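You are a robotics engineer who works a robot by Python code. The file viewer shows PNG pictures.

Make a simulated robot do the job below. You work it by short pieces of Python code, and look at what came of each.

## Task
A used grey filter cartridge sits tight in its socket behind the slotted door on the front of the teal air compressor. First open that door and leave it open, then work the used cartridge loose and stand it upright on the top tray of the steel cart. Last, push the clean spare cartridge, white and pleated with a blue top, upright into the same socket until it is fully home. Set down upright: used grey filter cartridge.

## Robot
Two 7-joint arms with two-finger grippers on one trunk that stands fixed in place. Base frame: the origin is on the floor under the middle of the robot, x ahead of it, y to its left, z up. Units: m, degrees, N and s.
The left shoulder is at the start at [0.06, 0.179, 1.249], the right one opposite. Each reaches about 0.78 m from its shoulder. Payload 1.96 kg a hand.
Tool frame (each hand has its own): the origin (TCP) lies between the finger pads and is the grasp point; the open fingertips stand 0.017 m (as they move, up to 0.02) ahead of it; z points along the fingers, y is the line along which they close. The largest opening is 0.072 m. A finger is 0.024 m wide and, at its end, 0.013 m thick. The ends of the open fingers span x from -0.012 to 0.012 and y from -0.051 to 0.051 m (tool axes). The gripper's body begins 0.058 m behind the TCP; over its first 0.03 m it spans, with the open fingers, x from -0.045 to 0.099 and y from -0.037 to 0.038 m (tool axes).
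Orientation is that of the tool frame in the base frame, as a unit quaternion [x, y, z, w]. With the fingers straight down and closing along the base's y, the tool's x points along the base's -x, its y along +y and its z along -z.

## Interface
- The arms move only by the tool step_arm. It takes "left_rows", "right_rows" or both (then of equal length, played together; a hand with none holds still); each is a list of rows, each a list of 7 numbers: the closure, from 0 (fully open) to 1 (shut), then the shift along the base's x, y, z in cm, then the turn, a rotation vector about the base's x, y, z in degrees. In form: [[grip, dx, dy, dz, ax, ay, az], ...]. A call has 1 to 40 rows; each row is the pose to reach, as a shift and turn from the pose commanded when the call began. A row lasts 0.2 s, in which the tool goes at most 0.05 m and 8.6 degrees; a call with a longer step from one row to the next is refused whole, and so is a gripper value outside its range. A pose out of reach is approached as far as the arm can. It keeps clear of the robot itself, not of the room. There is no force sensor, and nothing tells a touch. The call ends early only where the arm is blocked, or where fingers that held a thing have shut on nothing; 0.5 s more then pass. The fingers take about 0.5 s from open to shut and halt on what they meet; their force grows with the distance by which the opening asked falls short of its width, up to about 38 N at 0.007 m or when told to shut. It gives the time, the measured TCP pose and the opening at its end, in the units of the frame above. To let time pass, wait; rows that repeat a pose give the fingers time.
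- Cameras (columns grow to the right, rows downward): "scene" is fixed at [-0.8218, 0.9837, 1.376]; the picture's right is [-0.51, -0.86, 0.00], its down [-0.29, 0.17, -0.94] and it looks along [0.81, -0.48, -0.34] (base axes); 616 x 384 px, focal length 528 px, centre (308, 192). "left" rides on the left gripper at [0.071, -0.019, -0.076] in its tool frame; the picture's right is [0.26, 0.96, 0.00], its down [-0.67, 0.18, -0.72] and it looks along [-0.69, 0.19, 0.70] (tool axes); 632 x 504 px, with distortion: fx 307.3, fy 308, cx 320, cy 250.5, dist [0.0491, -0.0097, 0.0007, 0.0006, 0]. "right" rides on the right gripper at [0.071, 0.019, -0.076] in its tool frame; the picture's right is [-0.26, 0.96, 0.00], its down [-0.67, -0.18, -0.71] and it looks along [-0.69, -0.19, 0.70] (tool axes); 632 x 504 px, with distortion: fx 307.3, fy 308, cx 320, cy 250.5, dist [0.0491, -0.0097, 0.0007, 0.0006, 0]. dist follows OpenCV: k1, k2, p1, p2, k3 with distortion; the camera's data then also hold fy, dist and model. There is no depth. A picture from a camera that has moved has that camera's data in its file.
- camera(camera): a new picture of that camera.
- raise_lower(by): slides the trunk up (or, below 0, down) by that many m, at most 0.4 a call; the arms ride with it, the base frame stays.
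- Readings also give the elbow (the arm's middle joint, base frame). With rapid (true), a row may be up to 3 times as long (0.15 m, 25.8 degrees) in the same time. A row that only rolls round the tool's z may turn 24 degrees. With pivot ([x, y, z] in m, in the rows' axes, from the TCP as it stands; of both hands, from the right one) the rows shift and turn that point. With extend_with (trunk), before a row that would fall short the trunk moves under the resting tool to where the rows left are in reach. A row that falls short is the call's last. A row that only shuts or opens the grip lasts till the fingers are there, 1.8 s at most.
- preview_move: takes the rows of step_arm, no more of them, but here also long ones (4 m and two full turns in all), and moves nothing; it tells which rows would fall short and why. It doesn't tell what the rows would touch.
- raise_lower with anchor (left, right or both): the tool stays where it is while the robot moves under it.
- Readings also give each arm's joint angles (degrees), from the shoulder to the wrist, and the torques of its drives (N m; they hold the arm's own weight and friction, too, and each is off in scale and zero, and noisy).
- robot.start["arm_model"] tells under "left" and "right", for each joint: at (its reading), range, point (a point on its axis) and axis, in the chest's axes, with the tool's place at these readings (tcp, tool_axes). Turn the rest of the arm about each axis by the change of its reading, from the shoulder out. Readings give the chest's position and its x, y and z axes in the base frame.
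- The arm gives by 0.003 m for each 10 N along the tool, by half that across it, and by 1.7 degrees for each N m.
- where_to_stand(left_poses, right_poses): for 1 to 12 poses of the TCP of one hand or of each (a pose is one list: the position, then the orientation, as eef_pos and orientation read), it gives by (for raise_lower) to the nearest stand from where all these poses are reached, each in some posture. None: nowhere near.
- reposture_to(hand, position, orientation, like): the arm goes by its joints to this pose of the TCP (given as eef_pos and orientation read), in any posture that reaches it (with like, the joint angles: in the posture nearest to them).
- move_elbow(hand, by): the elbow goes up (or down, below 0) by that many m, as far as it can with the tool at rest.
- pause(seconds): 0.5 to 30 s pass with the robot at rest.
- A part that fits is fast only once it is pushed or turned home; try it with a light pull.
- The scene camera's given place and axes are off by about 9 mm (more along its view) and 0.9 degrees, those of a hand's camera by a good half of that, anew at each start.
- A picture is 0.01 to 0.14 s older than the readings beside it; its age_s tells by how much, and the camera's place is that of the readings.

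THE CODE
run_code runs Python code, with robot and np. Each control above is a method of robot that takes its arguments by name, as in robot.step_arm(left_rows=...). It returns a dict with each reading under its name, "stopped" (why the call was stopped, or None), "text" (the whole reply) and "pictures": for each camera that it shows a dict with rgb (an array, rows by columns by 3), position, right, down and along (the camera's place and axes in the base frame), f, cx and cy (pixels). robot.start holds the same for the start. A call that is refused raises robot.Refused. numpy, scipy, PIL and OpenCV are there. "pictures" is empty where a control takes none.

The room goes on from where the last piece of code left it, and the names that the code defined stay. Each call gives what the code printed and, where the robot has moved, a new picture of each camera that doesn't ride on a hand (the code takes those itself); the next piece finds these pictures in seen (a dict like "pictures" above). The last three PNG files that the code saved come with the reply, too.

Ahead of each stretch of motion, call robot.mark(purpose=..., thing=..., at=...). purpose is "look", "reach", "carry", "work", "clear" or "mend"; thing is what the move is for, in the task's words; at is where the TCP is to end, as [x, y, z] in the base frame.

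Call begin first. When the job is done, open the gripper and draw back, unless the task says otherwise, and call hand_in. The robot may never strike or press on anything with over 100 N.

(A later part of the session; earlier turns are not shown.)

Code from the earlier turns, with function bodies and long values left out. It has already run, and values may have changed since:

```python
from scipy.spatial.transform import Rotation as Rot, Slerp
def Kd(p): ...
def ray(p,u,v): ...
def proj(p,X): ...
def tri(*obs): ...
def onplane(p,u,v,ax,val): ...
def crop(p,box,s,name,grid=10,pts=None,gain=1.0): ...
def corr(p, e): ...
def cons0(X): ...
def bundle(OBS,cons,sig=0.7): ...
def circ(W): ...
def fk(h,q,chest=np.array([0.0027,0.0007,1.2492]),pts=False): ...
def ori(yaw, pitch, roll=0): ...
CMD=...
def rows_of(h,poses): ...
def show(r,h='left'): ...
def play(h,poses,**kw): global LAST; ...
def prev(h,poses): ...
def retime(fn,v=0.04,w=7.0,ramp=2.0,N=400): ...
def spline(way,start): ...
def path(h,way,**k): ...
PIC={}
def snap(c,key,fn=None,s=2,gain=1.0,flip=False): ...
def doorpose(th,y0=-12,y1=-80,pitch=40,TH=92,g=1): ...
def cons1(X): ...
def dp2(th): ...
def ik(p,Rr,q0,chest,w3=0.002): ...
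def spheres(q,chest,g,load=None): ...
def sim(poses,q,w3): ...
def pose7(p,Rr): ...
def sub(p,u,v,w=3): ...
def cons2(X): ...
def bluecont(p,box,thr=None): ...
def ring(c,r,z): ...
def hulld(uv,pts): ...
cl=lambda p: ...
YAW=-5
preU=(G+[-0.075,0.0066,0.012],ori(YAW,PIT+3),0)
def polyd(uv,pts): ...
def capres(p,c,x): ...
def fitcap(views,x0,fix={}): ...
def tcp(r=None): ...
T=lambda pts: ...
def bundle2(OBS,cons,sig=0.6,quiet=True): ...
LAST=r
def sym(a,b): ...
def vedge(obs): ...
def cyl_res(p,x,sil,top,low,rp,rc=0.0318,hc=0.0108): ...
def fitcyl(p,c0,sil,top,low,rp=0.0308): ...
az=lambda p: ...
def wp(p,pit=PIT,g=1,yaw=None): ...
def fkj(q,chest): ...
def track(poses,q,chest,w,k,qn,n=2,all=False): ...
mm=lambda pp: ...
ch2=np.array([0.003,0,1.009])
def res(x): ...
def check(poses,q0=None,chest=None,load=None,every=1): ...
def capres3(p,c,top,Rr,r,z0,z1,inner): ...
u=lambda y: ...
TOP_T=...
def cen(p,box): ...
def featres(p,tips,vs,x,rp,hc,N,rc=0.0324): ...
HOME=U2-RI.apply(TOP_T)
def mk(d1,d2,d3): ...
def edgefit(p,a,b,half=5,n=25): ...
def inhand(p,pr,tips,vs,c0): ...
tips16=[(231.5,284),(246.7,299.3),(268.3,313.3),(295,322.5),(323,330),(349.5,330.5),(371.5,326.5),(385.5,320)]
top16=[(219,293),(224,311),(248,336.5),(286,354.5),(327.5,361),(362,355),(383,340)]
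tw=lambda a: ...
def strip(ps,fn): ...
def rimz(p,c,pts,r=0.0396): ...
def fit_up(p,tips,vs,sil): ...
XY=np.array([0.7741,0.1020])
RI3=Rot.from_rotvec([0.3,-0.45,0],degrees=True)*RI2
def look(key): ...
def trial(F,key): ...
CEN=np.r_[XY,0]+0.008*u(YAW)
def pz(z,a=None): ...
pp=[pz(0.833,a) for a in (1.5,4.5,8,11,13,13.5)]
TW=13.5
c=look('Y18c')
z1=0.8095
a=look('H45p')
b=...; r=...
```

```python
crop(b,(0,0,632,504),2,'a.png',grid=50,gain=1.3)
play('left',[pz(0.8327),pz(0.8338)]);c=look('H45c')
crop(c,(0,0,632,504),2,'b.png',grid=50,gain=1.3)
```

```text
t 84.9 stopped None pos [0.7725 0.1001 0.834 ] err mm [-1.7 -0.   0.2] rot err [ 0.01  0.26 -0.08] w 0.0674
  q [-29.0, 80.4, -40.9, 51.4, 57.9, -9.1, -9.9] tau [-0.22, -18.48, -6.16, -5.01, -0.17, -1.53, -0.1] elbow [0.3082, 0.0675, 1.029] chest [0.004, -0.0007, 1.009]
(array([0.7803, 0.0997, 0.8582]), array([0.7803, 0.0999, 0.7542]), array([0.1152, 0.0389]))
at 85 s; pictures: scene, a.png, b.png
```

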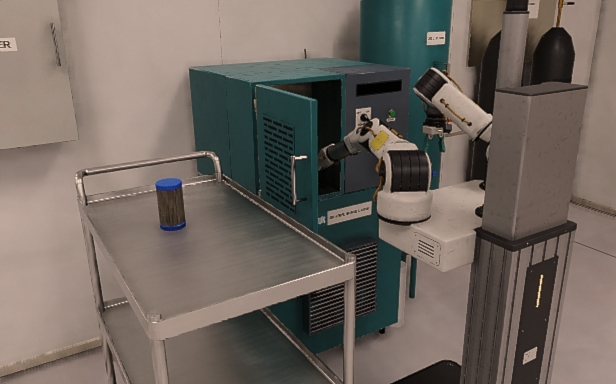

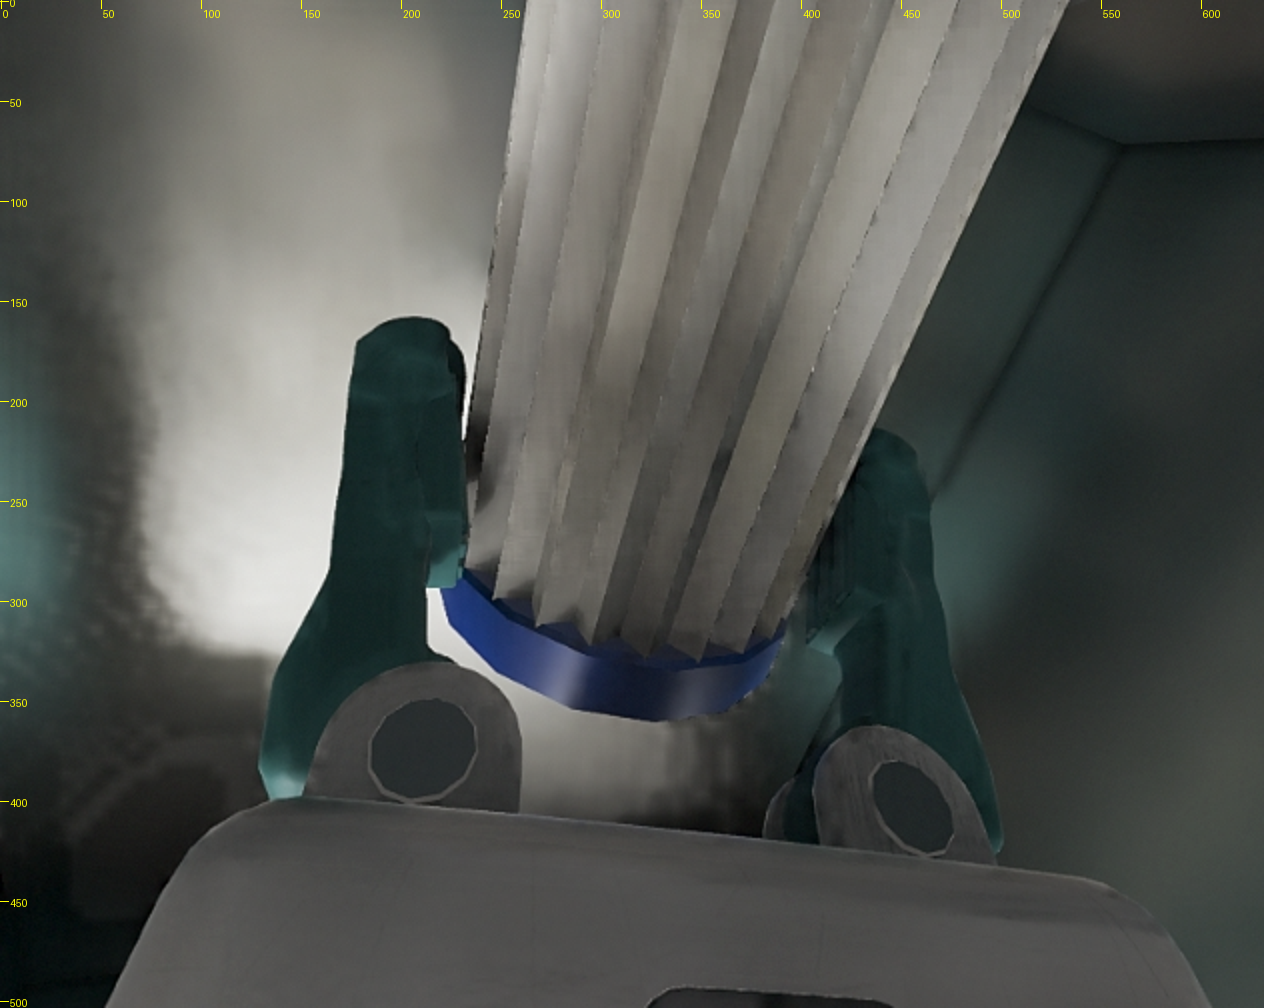

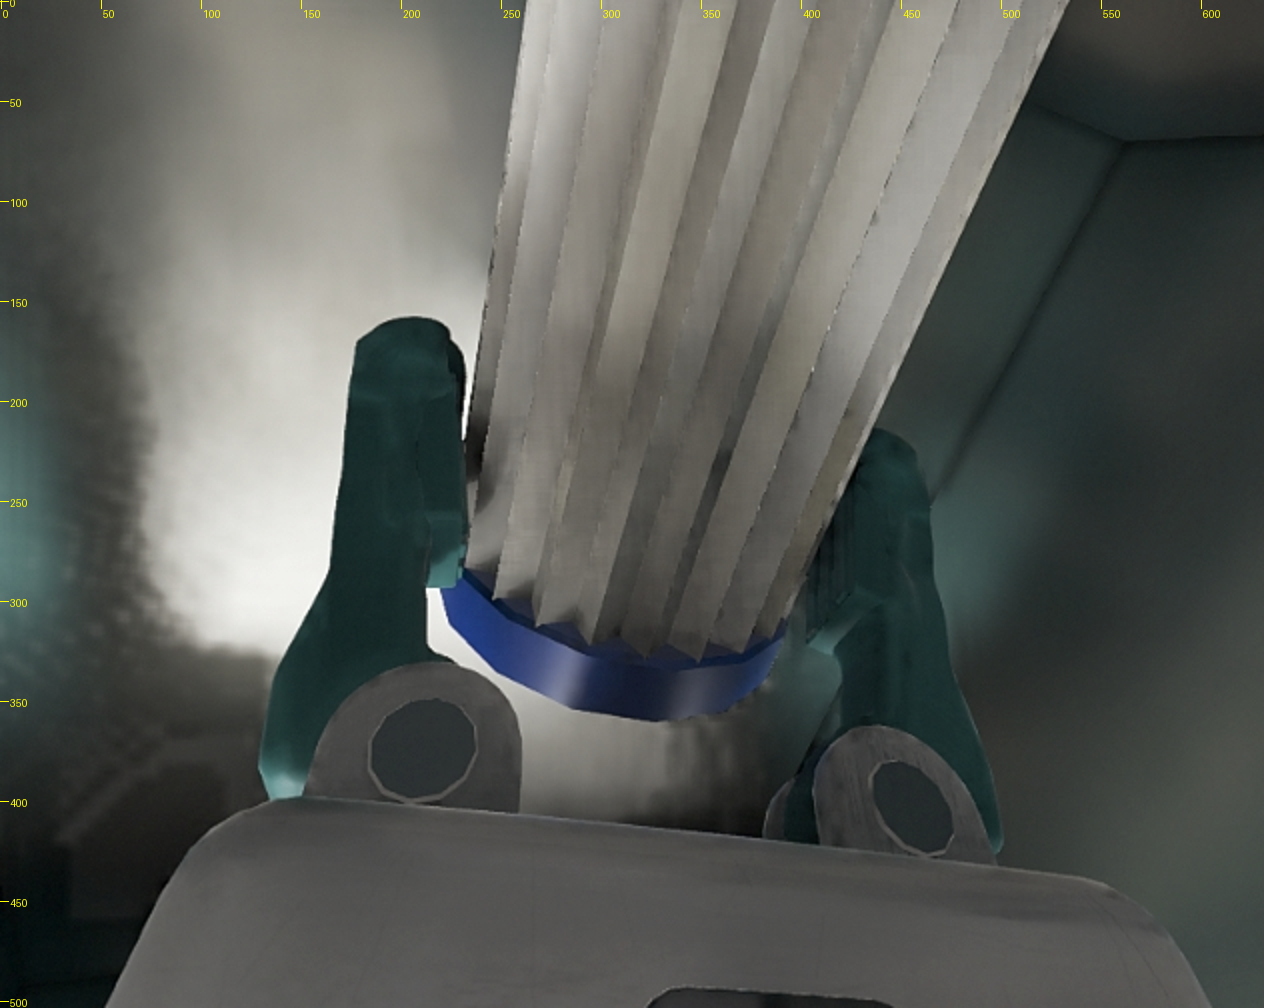

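```python
CEN=CEN+[0,0,0]
def corner(p):
    e1=edgefit(p,(522,55),(555,69),half=8,n=12);e2=edgefit(p,(572,71),(626,69),half=8,n=15)
    return round(e1[1][1],2),round(e2[1][1],2)
for k in ['Y18p','Y18u','Y18c','H45p','H45u','H45c']: print(k,corner(PIC[k]))
robot.mark(purpose='mend',thing='clean spare cartridge',at=list(HOME))
pp=[pz(z) for z in (0.840,0.853,0.871,0.885,0.890,0.885,0.872,0.859,0.850,0.844,0.839,0.8365)]
q=check(pp,every=2);r=prev('left',pp)
```

```text
Y18p (np.float64(60.47), np.float64(69.47))
Y18u (np.float64(61.54), np.float64(69.93))
Y18c (np.float64(55.74), np.float64(64.36))
H45p (np.float64(57.95), np.float64(67.83))
H45u (np.float64(62.03), np.float64(69.76))
H45c (np.float64(60.29), np.float64(68.19))
0 [0.774 0.1   0.84 ] [-29  81 -42  50  60  -8 -12] e0.0 clr 0.025 cam-low | 0.087 wrist-socket
2 [0.774 0.1   0.871] [-30  76 -41  53  60  -7 -14] e0.0 clr 0.056 cam-low | 0.093 wrist-rw
4 [0.774 0.1   0.89 ] [-30  74 -42  55  61  -5 -15] e0.0 clr 0.075 cam-low | 0.093 wrist-rw
6 [0.774 0.1   0.872] [-29  76 -41  53  61  -7 -15] e0.0 clr 0.057 cam-low | 0.093 wrist-rw
8 [0.774 0.1   0.85 ] [-28  78 -39  51  61  -9 -16] e0.0 clr 0.035 cam-low | 0.093 wrist-rw
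10 [0.774 0.1   0.839] [-27  80 -37  50  62 -10 -17] e0.0 clr 0.024 cam-low | 0.086 wrist-socket
11 [0.774 0.1   0.836] [-27  80 -37  50  62 -10 -18] e0.0 clr 0.022 cam-low | 0.084 wrist-socket
every row is in reach
at 85 s; pictures: scene
```

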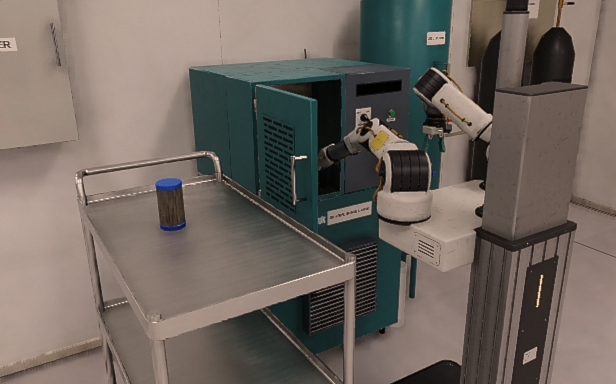

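```python
def rest(key,n=2):
    global LAST
    ts=[]
    for i in range(n):
        r=robot.pause(seconds=0.5);LAST=r;ts.append(r['left_joint torques'])
    p=snap('left',key);print(key,'cmd z',round(CMD['left'][0][2],4),'z',r['left_eef_pos'][2],'tau',np.round(np.mean(ts,0),2),'corner',corner(p))
    return p
robot.mark(purpose='work',thing='clean spare cartridge',at=list(HOME))
rest('H45d')
```

```text
H45d cmd z 0.8338 z 0.8344 tau [ -0.07 -17.8   -5.68  -4.39  -0.16  -1.42  -0.12] corner (np.float64(59.25), np.float64(67.31))
at 86 s; pictures: scene
```

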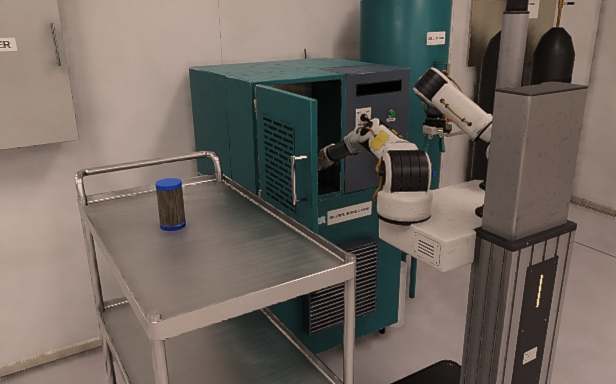

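```python
robot.mark(purpose='mend',thing='clean spare cartridge',at=list(HOME))
r=play('left',pp)
rest('D0',1)
if r['left_eef_pos'][2]<0.840:
    for i,z in enumerate((0.835,0.8338,0.8328)):
        play('left',[pz(z)]);rest('D%d'%(i+1),1)
        if LAST['left_joint torques'][1]<-19.3 or LAST['left_joint torques'][1]>-17: break
```

```text
t 88.6 stopped None pos [0.7736 0.0993 0.8367] err mm [-0.6 -0.8  0.2] rot err [ 0.03  0.   -0.08] w 0.0674
  q [-29.4, 80.3, -41.6, 51.5, 58.3, -8.8, -9.7] tau [-0.35, -18.11, -5.65, -4.44, -0.23, -1.46, 0.0] elbow [0.3092, 0.0658, 1.0301] chest [0.0041, -0.0006, 1.009]
D0 cmd z 0.8365 z 0.8366 tau [ -0.41 -18.29  -5.98  -4.88  -0.13  -1.38  -0.05] corner (np.float64(58.1), np.float64(62.07))
t 89.6 stopped None pos [0.7717 0.0992 0.8362] err mm [-2.5 -0.9  1.2] rot err [ 0.11  0.17 -0.02] w 0.0674
  q [-29.5, 80.3, -41.7, 51.6, 58.5, -8.8, -9.8] tau [-0.57, -18.01, -5.55, -4.88, -0.11, -1.52, -0.02] elbow [0.3087, 0.0662, 1.0286] chest [0.004, -0.0006, 1.009]
D1 cmd z 0.835 z 0.8361 tau [ -0.51 -18.01  -5.6   -4.72  -0.17  -1.47  -0.05] corner (np.float64(54.87), np.float64(63.41))
t 90.6 stopped None pos [0.772  0.0989 0.8362] err mm [-2.2 -1.2  2.4] rot err [ 0.11  0.17 -0.02] w 0.0674
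  q [-29.3, 80.2, -41.0, 51.9, 57.4, -9.3, -9.4] tau [-0.39, -17.88, -5.48, -4.9, -0.2, -1.45, -0.02] elbow [0.3066, 0.0658, 1.0299] chest [0.004, -0.0006, 1.009]
D2 cmd z 0.8338 z 0.8362 tau [ -0.74 -18.05  -5.76  -4.47  -0.12  -1.39  -0.06] corner (np.float64(58.33), np.float64(66.0))
t 91.7 stopped None pos [0.773  0.099  0.8331] err mm [-1.2 -1.1  0.3] rot err [0.15 0.01 0.14] w 0.0674
  q [-29.4, 80.9, -41.9, 51.1, 59.0, -8.8, -9.9] tau [-0.67, -18.71, -5.56, -4.37, -0.26, -1.5, 0.01] elbow [0.3056, 0.0667, 1.0274] chest [0.0041, -0.0006, 1.009]
D3 cmd z 0.8328 z 0.8333 tau [ -0.84 -18.32  -5.68  -4.67  -0.15  -1.41  -0.02] corner (np.float64(59.13), np.float64(67.72))
at 92 s; pictures: scene
```

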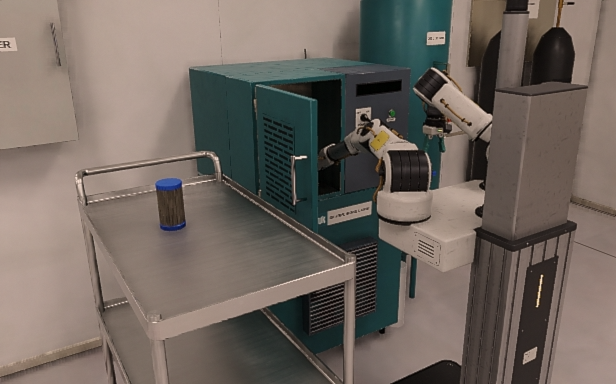

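```python
for i,z in enumerate((0.8316,0.8303)):
    play('left',[pz(z)]);rest('D%d'%(i+4),1)
strip([PIC[k] for k in ('Y18p','D3','D4','D5')],'b.png')
```

```text
t 92.6 stopped None pos [0.7738 0.0999 0.8321] err mm [-0.3 -0.2  0.5] rot err [ 0.11  0.15 -0.02] w 0.0674
  q [-29.3, 81.2, -42.1, 50.8, 59.2, -8.8, -9.9] tau [-0.57, -18.02, -5.34, -4.88, -0.24, -1.41, 0.05] elbow [0.3062, 0.0667, 1.024] chest [0.004, -0.0006, 1.009]
D4 cmd z 0.8316 z 0.8321 tau [ -0.71 -18.26  -5.62  -4.51  -0.11  -1.35  -0.01] corner (np.float64(62.0), np.float64(70.59))
t 93.7 stopped None pos [0.7733 0.1    0.8318] err mm [-0.7 -0.1  1.5] rot err [-0.02 -0.33  0.01] w 0.0674
  q [-29.1, 81.1, -41.3, 50.9, 58.2, -9.5, -9.5] tau [0.03, -15.35, -4.4, -3.74, -0.19, -0.68, -0.05] elbow [0.3104, 0.0673, 1.0271] chest [0.0036, -0.0007, 1.0091]
D5 cmd z 0.8303 z 0.8318 tau [ -0.43 -14.79  -4.11  -3.74  -0.06  -0.46  -0.05] corner (np.float64(61.81), np.float64(70.66))
at 94 s; pictures: scene, b.png
```

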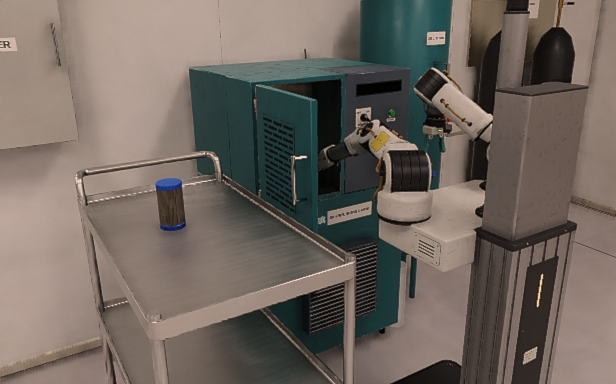

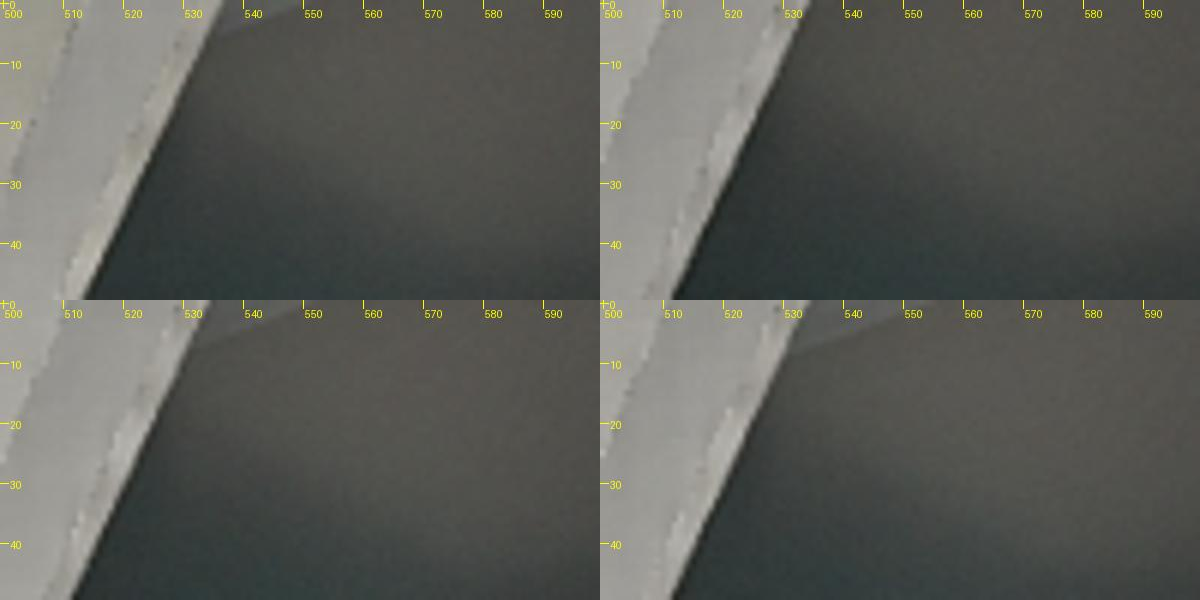

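```python
FREE=np.array([-18.15,-5.65,-4.65,-1.42]);ARM=np.array([0.70,0.30,0.33,0.19]);SD=np.array([.25,.2,.22,.06])
def force(n=3):
    global LAST
    ts=[LAST['left_joint torques']]
    for i in range(n-1):
        LAST=robot.pause(seconds=0.5);ts.append(LAST['left_joint torques'])
    t=np.mean(ts[1:],0)[[1,2,3,5]];return float(((FREE-t)*ARM/SD**2).sum()/((ARM/SD)**2).sum())
def tug(key):
    for i,z in enumerate((0.8322,0.8329,0.8336,0.8343)):
        play('left',[pz(z)]);f=force(2);p=snap('left',key+str(i));c=corner(p)
        print('   cmd',z,'pull N',round(f,1),'corner',c,'lift mm',round((70.7-c[1])/1.5,1))
        if f>1.5: return True
        if c[1]<69.0: return False
print(tug('E'))
```

```text
t 94.6 stopped None pos [0.7735 0.1    0.8319] err mm [-0.7 -0.1 -0.3] rot err [ 0.03  0.   -0.08] w 0.0674
  q [-29.2, 81.1, -41.8, 50.8, 58.8, -9.0, -9.8] tau [-0.94, -17.27, -4.83, -3.36, -0.25, -0.98, -0.09] elbow [0.3076, 0.068, 1.0222] chest [0.0029, -0.0014, 1.0091]
   cmd 0.8322 pull N -0.2 corner (np.float64(62.41), np.float64(70.8)) lift mm -0.1
t 95.6 stopped None pos [0.7726 0.0984 0.8334] err mm [-1.6 -1.7  0.5] rot err [0.04 0.16 0.07] w 0.0674
  q [-29.5, 80.8, -41.8, 51.3, 58.8, -8.9, -9.8] tau [-0.86, -18.23, -6.14, -4.56, -0.08, -1.34, -0.09] elbow [0.3071, 0.0631, 1.0273] chest [0.003, 0.0002, 1.0087]
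   cmd 0.8329 pull N -0.1 corner (np.float64(59.97), np.float64(68.61)) lift mm 1.4
False
at 96 s; pictures: scene
```

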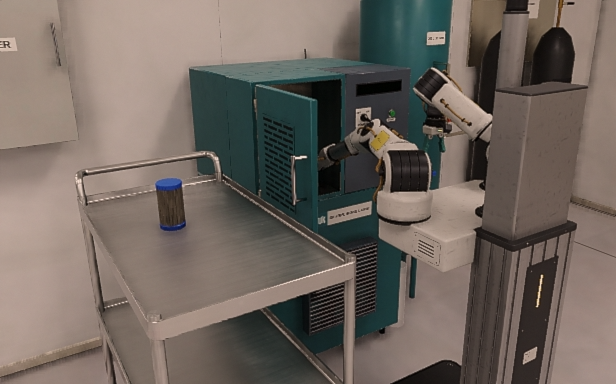

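```python
TAU0=np.array([-0.55,-18.15,-5.65,-4.62,-0.16,-1.42,-0.03]);SD7=np.array([.35,.3,.22,.22,.06,.07,.05])
def fvec(t):
    q=np.array(LAST['left_joint angles']);p,Rm,J,_=fkj(q,np.array(LAST['chest position']))
    d=Rm@TOP_T+[0,0,-0.112]
    Jb=J[:3]+np.cross(J[3:].T,d).T
    return np.linalg.lstsq(Jb.T/SD7[:,None],-(np.array(t)-TAU0)/SD7,rcond=None)[0]
def probe(dx,dy,key,z=0.834):
    global LAST
    p,Rr,g=pz(z);p=p+[dx/1000,dy/1000,0];p0=CMD['left'][0]
    r=robot.step_arm(left_rows=rows_of('left',[((p+p0)/2,Rr,1),(p,Rr,1)]));CMD['left']=[p,Rr,1];LAST=r
    im=snap('left',key);t,b,ti=fit_up(im,tips16,top16,edgefit(im,(262,6),(238,190))+edgefit(im,(524,22),(442,202)))
    print(key,(dx,dy),'F on foot',np.round(fvec(r['left_joint torques']),1),'tcp',r['left_eef_pos'],'foot',b,'tilt',np.round(ti,2),r['stopped'])
robot.mark(purpose='mend',thing='clean spare cartridge',at=list(HOME))
probe(0,-4,'P1')
probe(-4,-1.5,'P2')
```

```text
P1 (0, -4) F on foot [ 0.7  1.9 -0.1] tcp [0.7723, 0.0975, 0.835] foot [0.7795 0.0972 0.7551] tilt [ 0.61 -0.04] None
P2 (-4, -1.5) F on foot [2.6 0.9 0.1] tcp [0.7691, 0.0984, 0.835] foot [0.7784 0.0966 0.7557] tilt [ 0.18 -0.88] None
at 98 s; pictures: scene
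```

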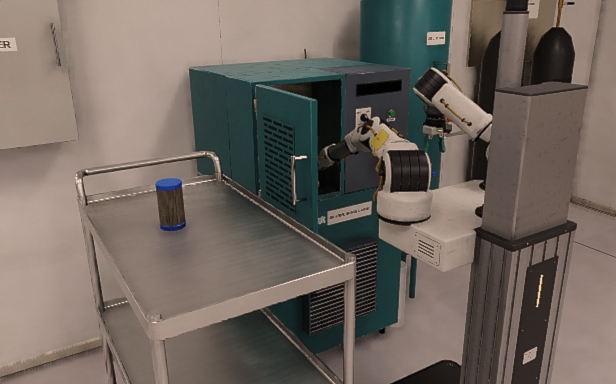

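```python
robot.mark(purpose='mend',thing='clean spare cartridge',at=list(HOME))
pp=[pz(z) for z in (0.838,0.850,0.866,0.876,0.872,0.861,0.852,0.846,0.8425)]
r=play('left',pp);print('F',np.round(fvec(r['left_joint torques']),1))
if r['left_eef_pos'][2]<0.8448 and fvec(r['left_joint torques'])[2]<2:
    robot.mark(purpose='work',thing='clean spare cartridge',at=list(HOME))
    r=play('left',[pz(0.8285)]);print('F',np.round(fvec(r['left_joint torques']),1),corner(snap('left','F0')))
    print(tug('F'))
```

```text
t 99.6 stopped None pos [0.7724 0.0994 0.8469] err mm [-1.8 -0.7  4.4] rot err [ 0.27 -0.46  0.21] w 0.0674
  q [-29.7, 79.3, -41.8, 52.2, 57.8, -8.8, -9.6] tau [-0.25, -14.0, -3.82, -3.38, 0.03, -0.06, -0.03] elbow [0.3049, 0.0665, 1.0326] chest [0.0026, 0.0001, 1.0094]
F [0.4 0.7 6.2]
at 100 s; pictures: scene
```

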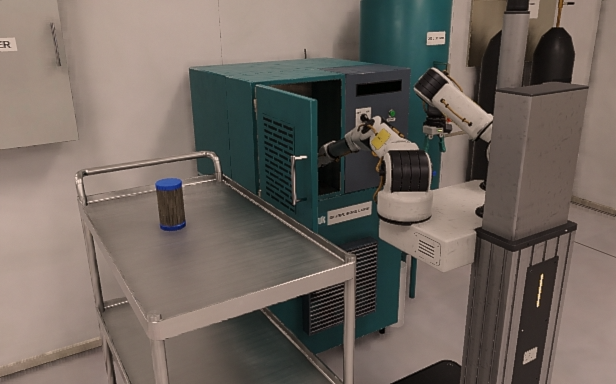

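```python
a=look('G0');print(corner(a));crop(a,(0,0,632,504),2,'a.png',grid=50,gain=1.3)
robot.mark(purpose='work',thing='clean spare cartridge',at=list(HOME))
r=play('left',[pz(0.845),pz(0.847),pz(0.8483)]);print('F',np.round(fvec(r['left_joint torques']),1))
b=look('G1');crop(b,(0,0,632,504),2,'b.png',grid=50,gain=1.3)
```

```text
(array([0.7801, 0.0977, 0.8712]), array([0.7818, 0.0984, 0.7672]), array([ 0.4028, -0.948 ]))
(np.float64(64.04), np.float64(71.04))
t 101.0 stopped None pos [0.7723 0.0997 0.8501] err mm [-1.9 -0.4  1.8] rot err [ 0.11  0.1  -0.01] w 0.0674
  q [-29.9, 78.3, -41.8, 53.0, 57.6, -8.1, -9.7] tau [-0.76, -17.61, -6.09, -5.1, -0.16, -1.45, 0.01] elbow [0.3044, 0.0673, 1.037] chest [0.003, -0.0006, 1.009]
F [-1.8  0.2  0.8]
(array([0.7809, 0.0973, 0.8743]), array([0.7817, 0.0977, 0.7703]), array([ 0.1791, -0.4296]))
at 101 s; pictures: scene, a.png, b.png
```

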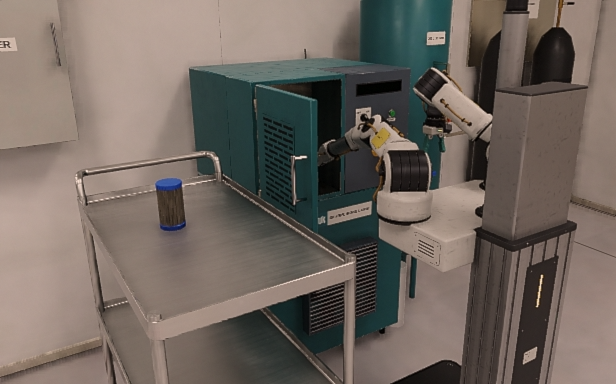

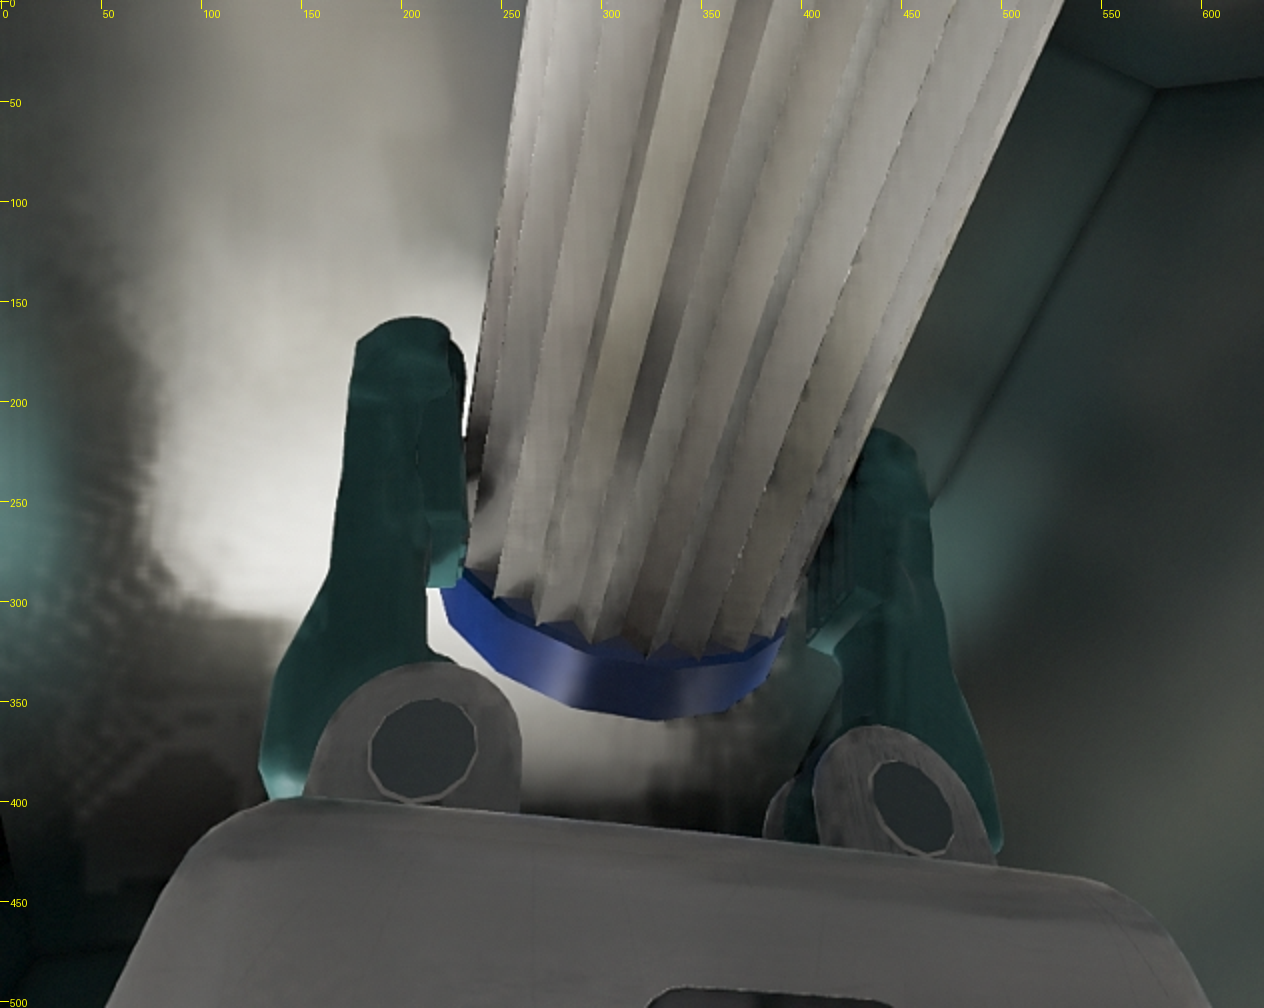

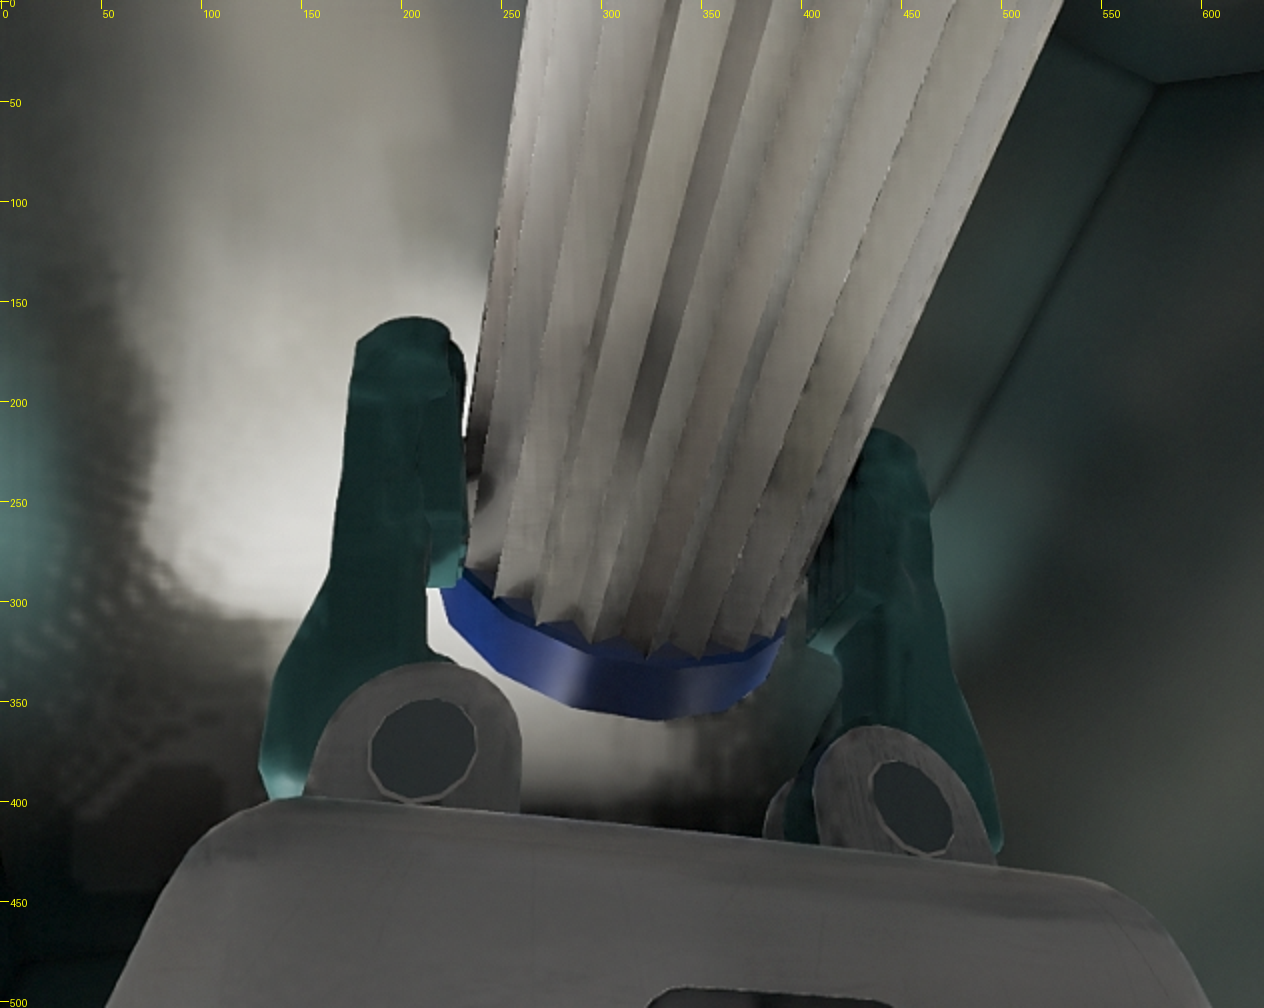

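```python
RI3=Rot.from_rotvec([-0.1,0.5,0],degrees=True)*RI3
XY=XY+[-0.0004,0];CEN=CEN+[-0.0004,0,0]
r=play('left',[pz(z) for z in (0.8485,0.8475,0.845,0.843)]);print('F',np.round(fvec(r['left_joint torques']),1));look('G2')
if r['left_eef_pos'][2]<0.8455 and fvec(r['left_joint torques'])[2]<2:
    r=play('left',[pz(0.8285)]);print('F',np.round(fvec(r['left_joint torques']),1),corner(look('F00')))
    print(tug('F'))
```

```text
t 102.2 stopped None pos [0.773  0.0987 0.8473] err mm [-0.8 -1.4  4.3] rot err [ 0.03 -0.64  0.04] w 0.0674
  q [-29.6, 79.1, -41.7, 52.2, 58.0, -8.3, -9.5] tau [-1.59, -13.1, -2.76, -2.65, -0.26, 0.25, 0.0] elbow [0.3041, 0.0674, 1.0351] chest [0.0021, 0.0003, 1.0094]
F [2.2 1.3 7. ]
(array([0.7796, 0.0982, 0.871 ]), array([0.7808, 0.0979, 0.767 ]), array([-0.1765, -0.6174]))
at 102 s; pictures: scene
```

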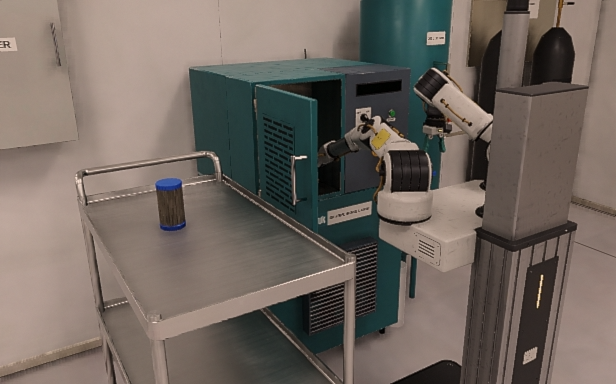

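```python
def wrench(t,q,t0=TAU0,sf=1.0):
    p,Rm,J,_=fkj(np.array(q,float),ch2);d=Rm@TOP_T+[0,0,-0.117]
    Jb=J[:3]+np.cross(J[3:].T,d).T
    A=np.c_[Jb.T,J[3:5].T]/SD7[:,None];bb=-(np.array(t)-t0)/SD7
    A=np.r_[A,np.eye(5)[:2]/sf];bb=np.r_[bb,0,0]
    x=np.linalg.lstsq(A,bb,rcond=None)[0];sd=np.sqrt(np.diag(np.linalg.inv(A.T@A)))
    print('F',np.round(x[:3],1),'contact x,y',np.round([-x[4]/x[2],x[3]/x[2]],3),'+-',np.round(sd[3:]/x[2],3))
ts=[LAST['left_joint torques']]
for i in range(2): LAST=robot.pause(seconds=0.5);ts.append(LAST['left_joint torques'])
print(ts);wrench(np.mean(ts,0),LAST['left_joint angles'])
wrench([-0.25,-14.0,-3.82,-3.38,0.03,-0.06,-0.03],[-29.7,79.3,-41.8,52.2,57.8,-8.8,-9.6])
wrench([-0.36,-14.13,-1.52,-4.08,0.09,-0.18,0.04],[-10.2,70.2,-7.1,56.3,1.2,-16.4,5.4],np.array([-0.5,-18.8,-1.3,-6.6,-0.09,-1.41,-0.02]))
```

```text
[[-1.59, -13.1, -2.76, -2.65, -0.26, 0.25, 0.0], [-1.3, -13.44, -3.17, -2.61, -0.2, 0.3, -0.13], [-1.63, -13.3, -3.37, -2.68, -0.17, 0.27, -0.1]]
F [-0.1  1.3  7. ] contact x,y [ 0.057 -0.014] +- [0.008 0.024]
F [-1.   0.3  5.5] contact x,y [0.082 0.021] +- [0.01 0.03]
F [-0.7 -0.7  6. ] contact x,y [0.034 0.03 ] +- [0.009 0.027]
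at 103 s; pictures: scene
```

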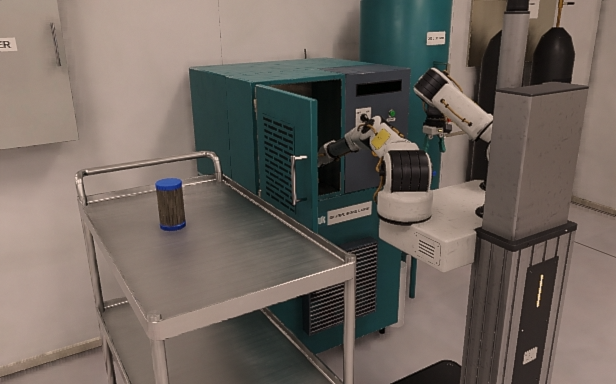

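```python
XY=XY+[-0.0011,0.0004];CEN=CEN+[-0.0011,0.0004,0]
r=play('left',[pz(z) for z in (0.848,0.849,0.8475,0.845,0.843)]);print('F',np.round(fvec(r['left_joint torques']),1));look('G3')
if r['left_eef_pos'][2]<0.8455 and fvec(r['left_joint torques'])[2]<2:
    r=play('left',[pz(0.8285)]);print('F',np.round(fvec(r['left_joint torques']),1),corner(look('F00')))
    print(tug('F'))
```

```text
t 104.4 stopped None pos [0.771  0.1002 0.843 ] err mm [-1.7 -0.3  0. ] rot err [-0.08 -0.07  0.13] w 0.0674
  q [-29.4, 78.4, -40.4, 53.2, 56.4, -8.7, -9.2] tau [-0.39, -17.96, -5.53, -5.22, -0.21, -1.49, -0.01] elbow [0.3078, 0.0663, 1.0382] chest [0.0032, -0.0011, 1.0095]
F [-2.   0.3  0.9]
(array([0.7784, 0.0992, 0.8664]), array([0.779 , 0.0986, 0.7624]), array([-0.3322, -0.2871]))
t 105.1 stopped None pos [0.7723 0.0999 0.8324] err mm [ 0.1 -0.6  3.9] rot err [ 0.17 -0.61  0.01] w 0.0674
  q [-29.0, 80.8, -40.8, 51.2, 57.5, -9.4, -9.2] tau [-0.36, -13.96, -3.27, -2.17, -0.06, 0.3, 0.07] elbow [0.3089, 0.0661, 1.028] chest [0.0017, -0.001, 1.0089]
(array([0.7797, 0.0989, 0.8567]), array([0.7803, 0.0987, 0.7527]), array([-0.0798, -0.338 ]))
F [4.1 0.7 5.6] (np.float64(63.89), np.float64(71.97))
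t 105.5 stopped None pos [0.7727 0.1001 0.8325] err mm [ 0.  -0.4  0.3] rot err [ 0.05 -0.06 -0.06] w 0.0674
  q [-29.1, 80.4, -40.9, 51.5, 57.5, -9.0, -9.3] tau [-0.53, -17.92, -5.06, -4.23, -0.16, -1.23, 0.0] elbow [0.3062, 0.0686, 1.0297] chest [0.0027, -0.0002, 1.0077]
   cmd 0.8322 pull N 0.2 corner (np.float64(66.26), np.float64(73.87)) lift mm -2.1
t 106.2 stopped None pos [0.7726 0.1001 0.8329] err mm [-0.1 -0.4  0. ] rot err [-0.03  0.09  0.03] w 0.0674
  q [-29.1, 80.3, -40.8, 51.7, 57.5, -8.9, -9.2] tau [-0.27, -18.97, -5.64, -4.92, -0.21, -1.37, 0.0] elbow [0.3062, 0.0686, 1.0297] chest [0.0027, -0.0002, 1.0079]
   cmd 0.8329 pull N 0.2 corner (np.float64(64.99), np.float64(72.57)) lift mm -1.2
t 107.2 stopped None pos [0.7714 0.0996 0.8341] err mm [-1.3 -0.9  0.5] rot err [-0.11 -0.07 -0.03] w 0.0674
  q [-29.1, 79.5, -40.0, 52.5, 56.2, -9.4, -8.9] tau [-0.29, -17.4, -5.26, -4.89, -0.1, -1.33, -0.06] elbow [0.3058, 0.068, 1.0317] chest [0.0027, -0.0003, 1.0079]
   cmd 0.8336 pull N -0.0 corner (np.float64(62.71), np.float64(69.82)) lift mm 0.6
t 108.0 stopped None pos [0.7715 0.1    0.8342] err mm [-1.2 -0.5 -0.1] rot err [-0.12  0.02 -0.02] w 0.0674
  q [-29.1, 79.5, -40.1, 52.4, 56.3, -9.2, -8.9] tau [-0.48, -17.89, -5.88, -4.99, -0.12, -1.28, -0.09] elbow [0.3058, 0.068, 1.0317] chest [0.0027, -0.0002, 1.0079]
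   cmd 0.8343 pull N -0.3 corner (np.float64(61.95), np.float64(68.93)) lift mm 1.2
False
at 109 s; pictures: scene
```

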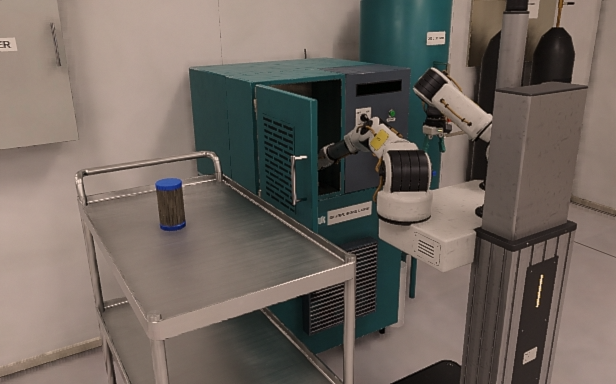

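```python
RI3=Rot.from_rotvec([0.15,0.1,0],degrees=True)*RI3
XY=XY+[0.0001,-0.0003];CEN=CEN+[0.0001,-0.0003,0]
robot.mark(purpose='mend',thing='clean spare cartridge',at=list(HOME))
r=play('left',[pz(z) for z in (0.840,0.853,0.866,0.872,0.866,0.857,0.851,0.848,0.845,0.843)]);print('F',np.round(fvec(r['left_joint torques']),1));look('J0')
if r['left_eef_pos'][2]<0.8455 and fvec(r['left_joint torques'])[2]<2.5:
    robot.mark(purpose='work',thing='clean spare cartridge',at=list(HOME))
    r=play('left',[pz(z) for z in (0.838,0.833,0.829,0.825,0.822,0.8205)]);print('F',np.round(fvec(r['left_joint torques']),1))
    r=robot.pause(seconds=2.5);LAST=r;show(r);print('F',np.round(fvec(r['left_joint torques']),1))
    a=look('J1');strip([PIC['F00'],a],'b.png')
```

```text
t 110.8 stopped None pos [0.7718 0.1002 0.8433] err mm [-1.  -0.   0.3] rot err [-0.24 -0.11 -0.02] w 0.0674
  q [-29.5, 78.3, -40.5, 53.2, 56.5, -8.6, -9.2] tau [-0.63, -17.72, -5.24, -5.01, -0.25, -1.45, 0.0] elbow [0.3056, 0.0658, 1.0373] chest [0.0027, -0.0002, 1.0079]
F [-2.1  0.4  1.4]
(array([0.7792, 0.0978, 0.8685]), array([0.7793, 0.0975, 0.7645]), array([-0.1829, -0.0124]))
t 112.2 stopped None pos [0.7718 0.0986 0.8319] err mm [ 0.4 -1.6 11.4] rot err [ 0.03 -0.83  0.01] w 0.0674
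  q [-29.3, 81.2, -41.8, 50.9, 58.8, -8.8, -9.6] tau [-1.25, -3.59, 1.17, 2.05, 0.0, 3.01, -0.05] elbow [0.3079, 0.067, 1.027] chest [0.001, -0.0004, 1.0098]
F [ 3.2  1.3 21.1]
t 114.7 stopped None pos [0.7718 0.0986 0.8318] err mm [ 0.4 -1.6 11.3] rot err [ 0.04 -0.99  0.01] w 0.0674
  q [-29.2, 81.3, -41.7, 50.8, 58.7, -8.9, -9.6] tau [-1.8, -3.79, 1.07, 1.64, -0.08, 2.97, -0.01] elbow [0.3079, 0.067, 1.027] chest [0.0008, -0.0004, 1.0096]
F [ 3.4  1.8 20.6]
(array([0.7793, 0.098 , 0.8557]), array([0.7799, 0.0982, 0.7517]), array([ 0.1261, -0.3127]))
at 115 s; pictures: scene, b.png
```

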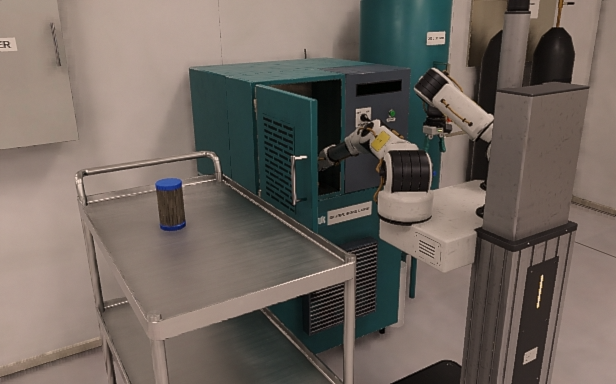

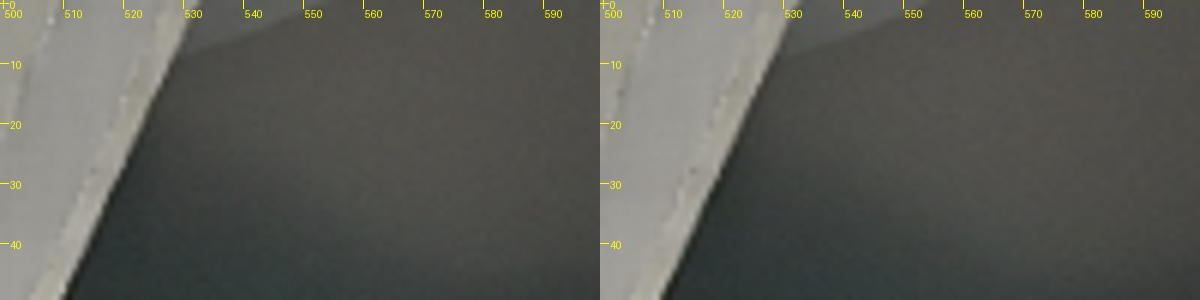

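```python
robot.mark(purpose='clear',thing='clean spare cartridge',at=list(preU[0]))
pn=pz(0.8306)
r=play('left',[pz(0.824),pz(0.828),pn,(pn[0],pn[1],0)])
J2=snap('left','J2','b.png',gain=1.3)
if r['left_grip_width']>0.0705:
    pp=path('left',[(pn[0]-0.02*u(YAW+TW)+[0,0,0.001],pn[1],0),(pn[0]-0.04*u(YAW+TW-3)+[0,0,0.006],ori(3,21),0),(np.array([0.708,0.104,0.848]),ori(YAW,24),0)],v=0.02,w=5,ramp=2)
    check(pp,every=2)
    play('left',pp)
    J3=snap('left','J3','a.png',gain=1.2)
    crop(J3,(400,0,490,60),12,'c.png',gain=1.5)
```

```text
t 116.0 stopped None pos [0.7717 0.1001 0.8329] err mm [-0.9 -0.1  2.3] rot err [-0.01 -0.15 -0.15] w 0.0719
  q [-29.4, 80.8, -41.9, 51.3, 59.0, -8.4, -9.9] tau [-0.94, -16.58, -5.31, -4.21, -0.02, -1.01, -0.05] elbow [0.3058, 0.0651, 1.0284] chest [0.0029, -0.0015, 1.0084]
0 [0.768 0.099 0.831] [-29  80 -40  52  56  -9  -9] e0.0 clr 0.020 cam-low | 0.081 wrist-low
2 [0.737 0.096 0.835] [-26  68 -25  69  27 -20   3] e1.1 clr 0.046 cam-low | 0.092 wrist-low
4 [0.711 0.102 0.846] [-17  58 -13  80   1 -23  11] e0.0 clr 0.078 fing-socket | 0.085 upper-door
5 [0.708 0.104 0.848] [-15  57 -12  82  -2 -23  12] e0.0 clr 0.079 upper-door | 0.079 upper-door
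t 118.3 stopped None pos [0.7081 0.104  0.8486] err mm [0.1 0.  0.6] rot err [-0.25  0.03 -0.08] w 0.0719
  q [-14.1, 55.8, -9.8, 82.5, -0.2, -23.7, 9.3] tau [-0.21, -15.55, -1.38, -4.95, -0.1, -1.0, 0.0] elbow [0.2958, 0.1254, 1.1317] chest [0.0029, -0.0013, 1.0085]
at 118 s; pictures: scene, b.png, a.png, c.png
```

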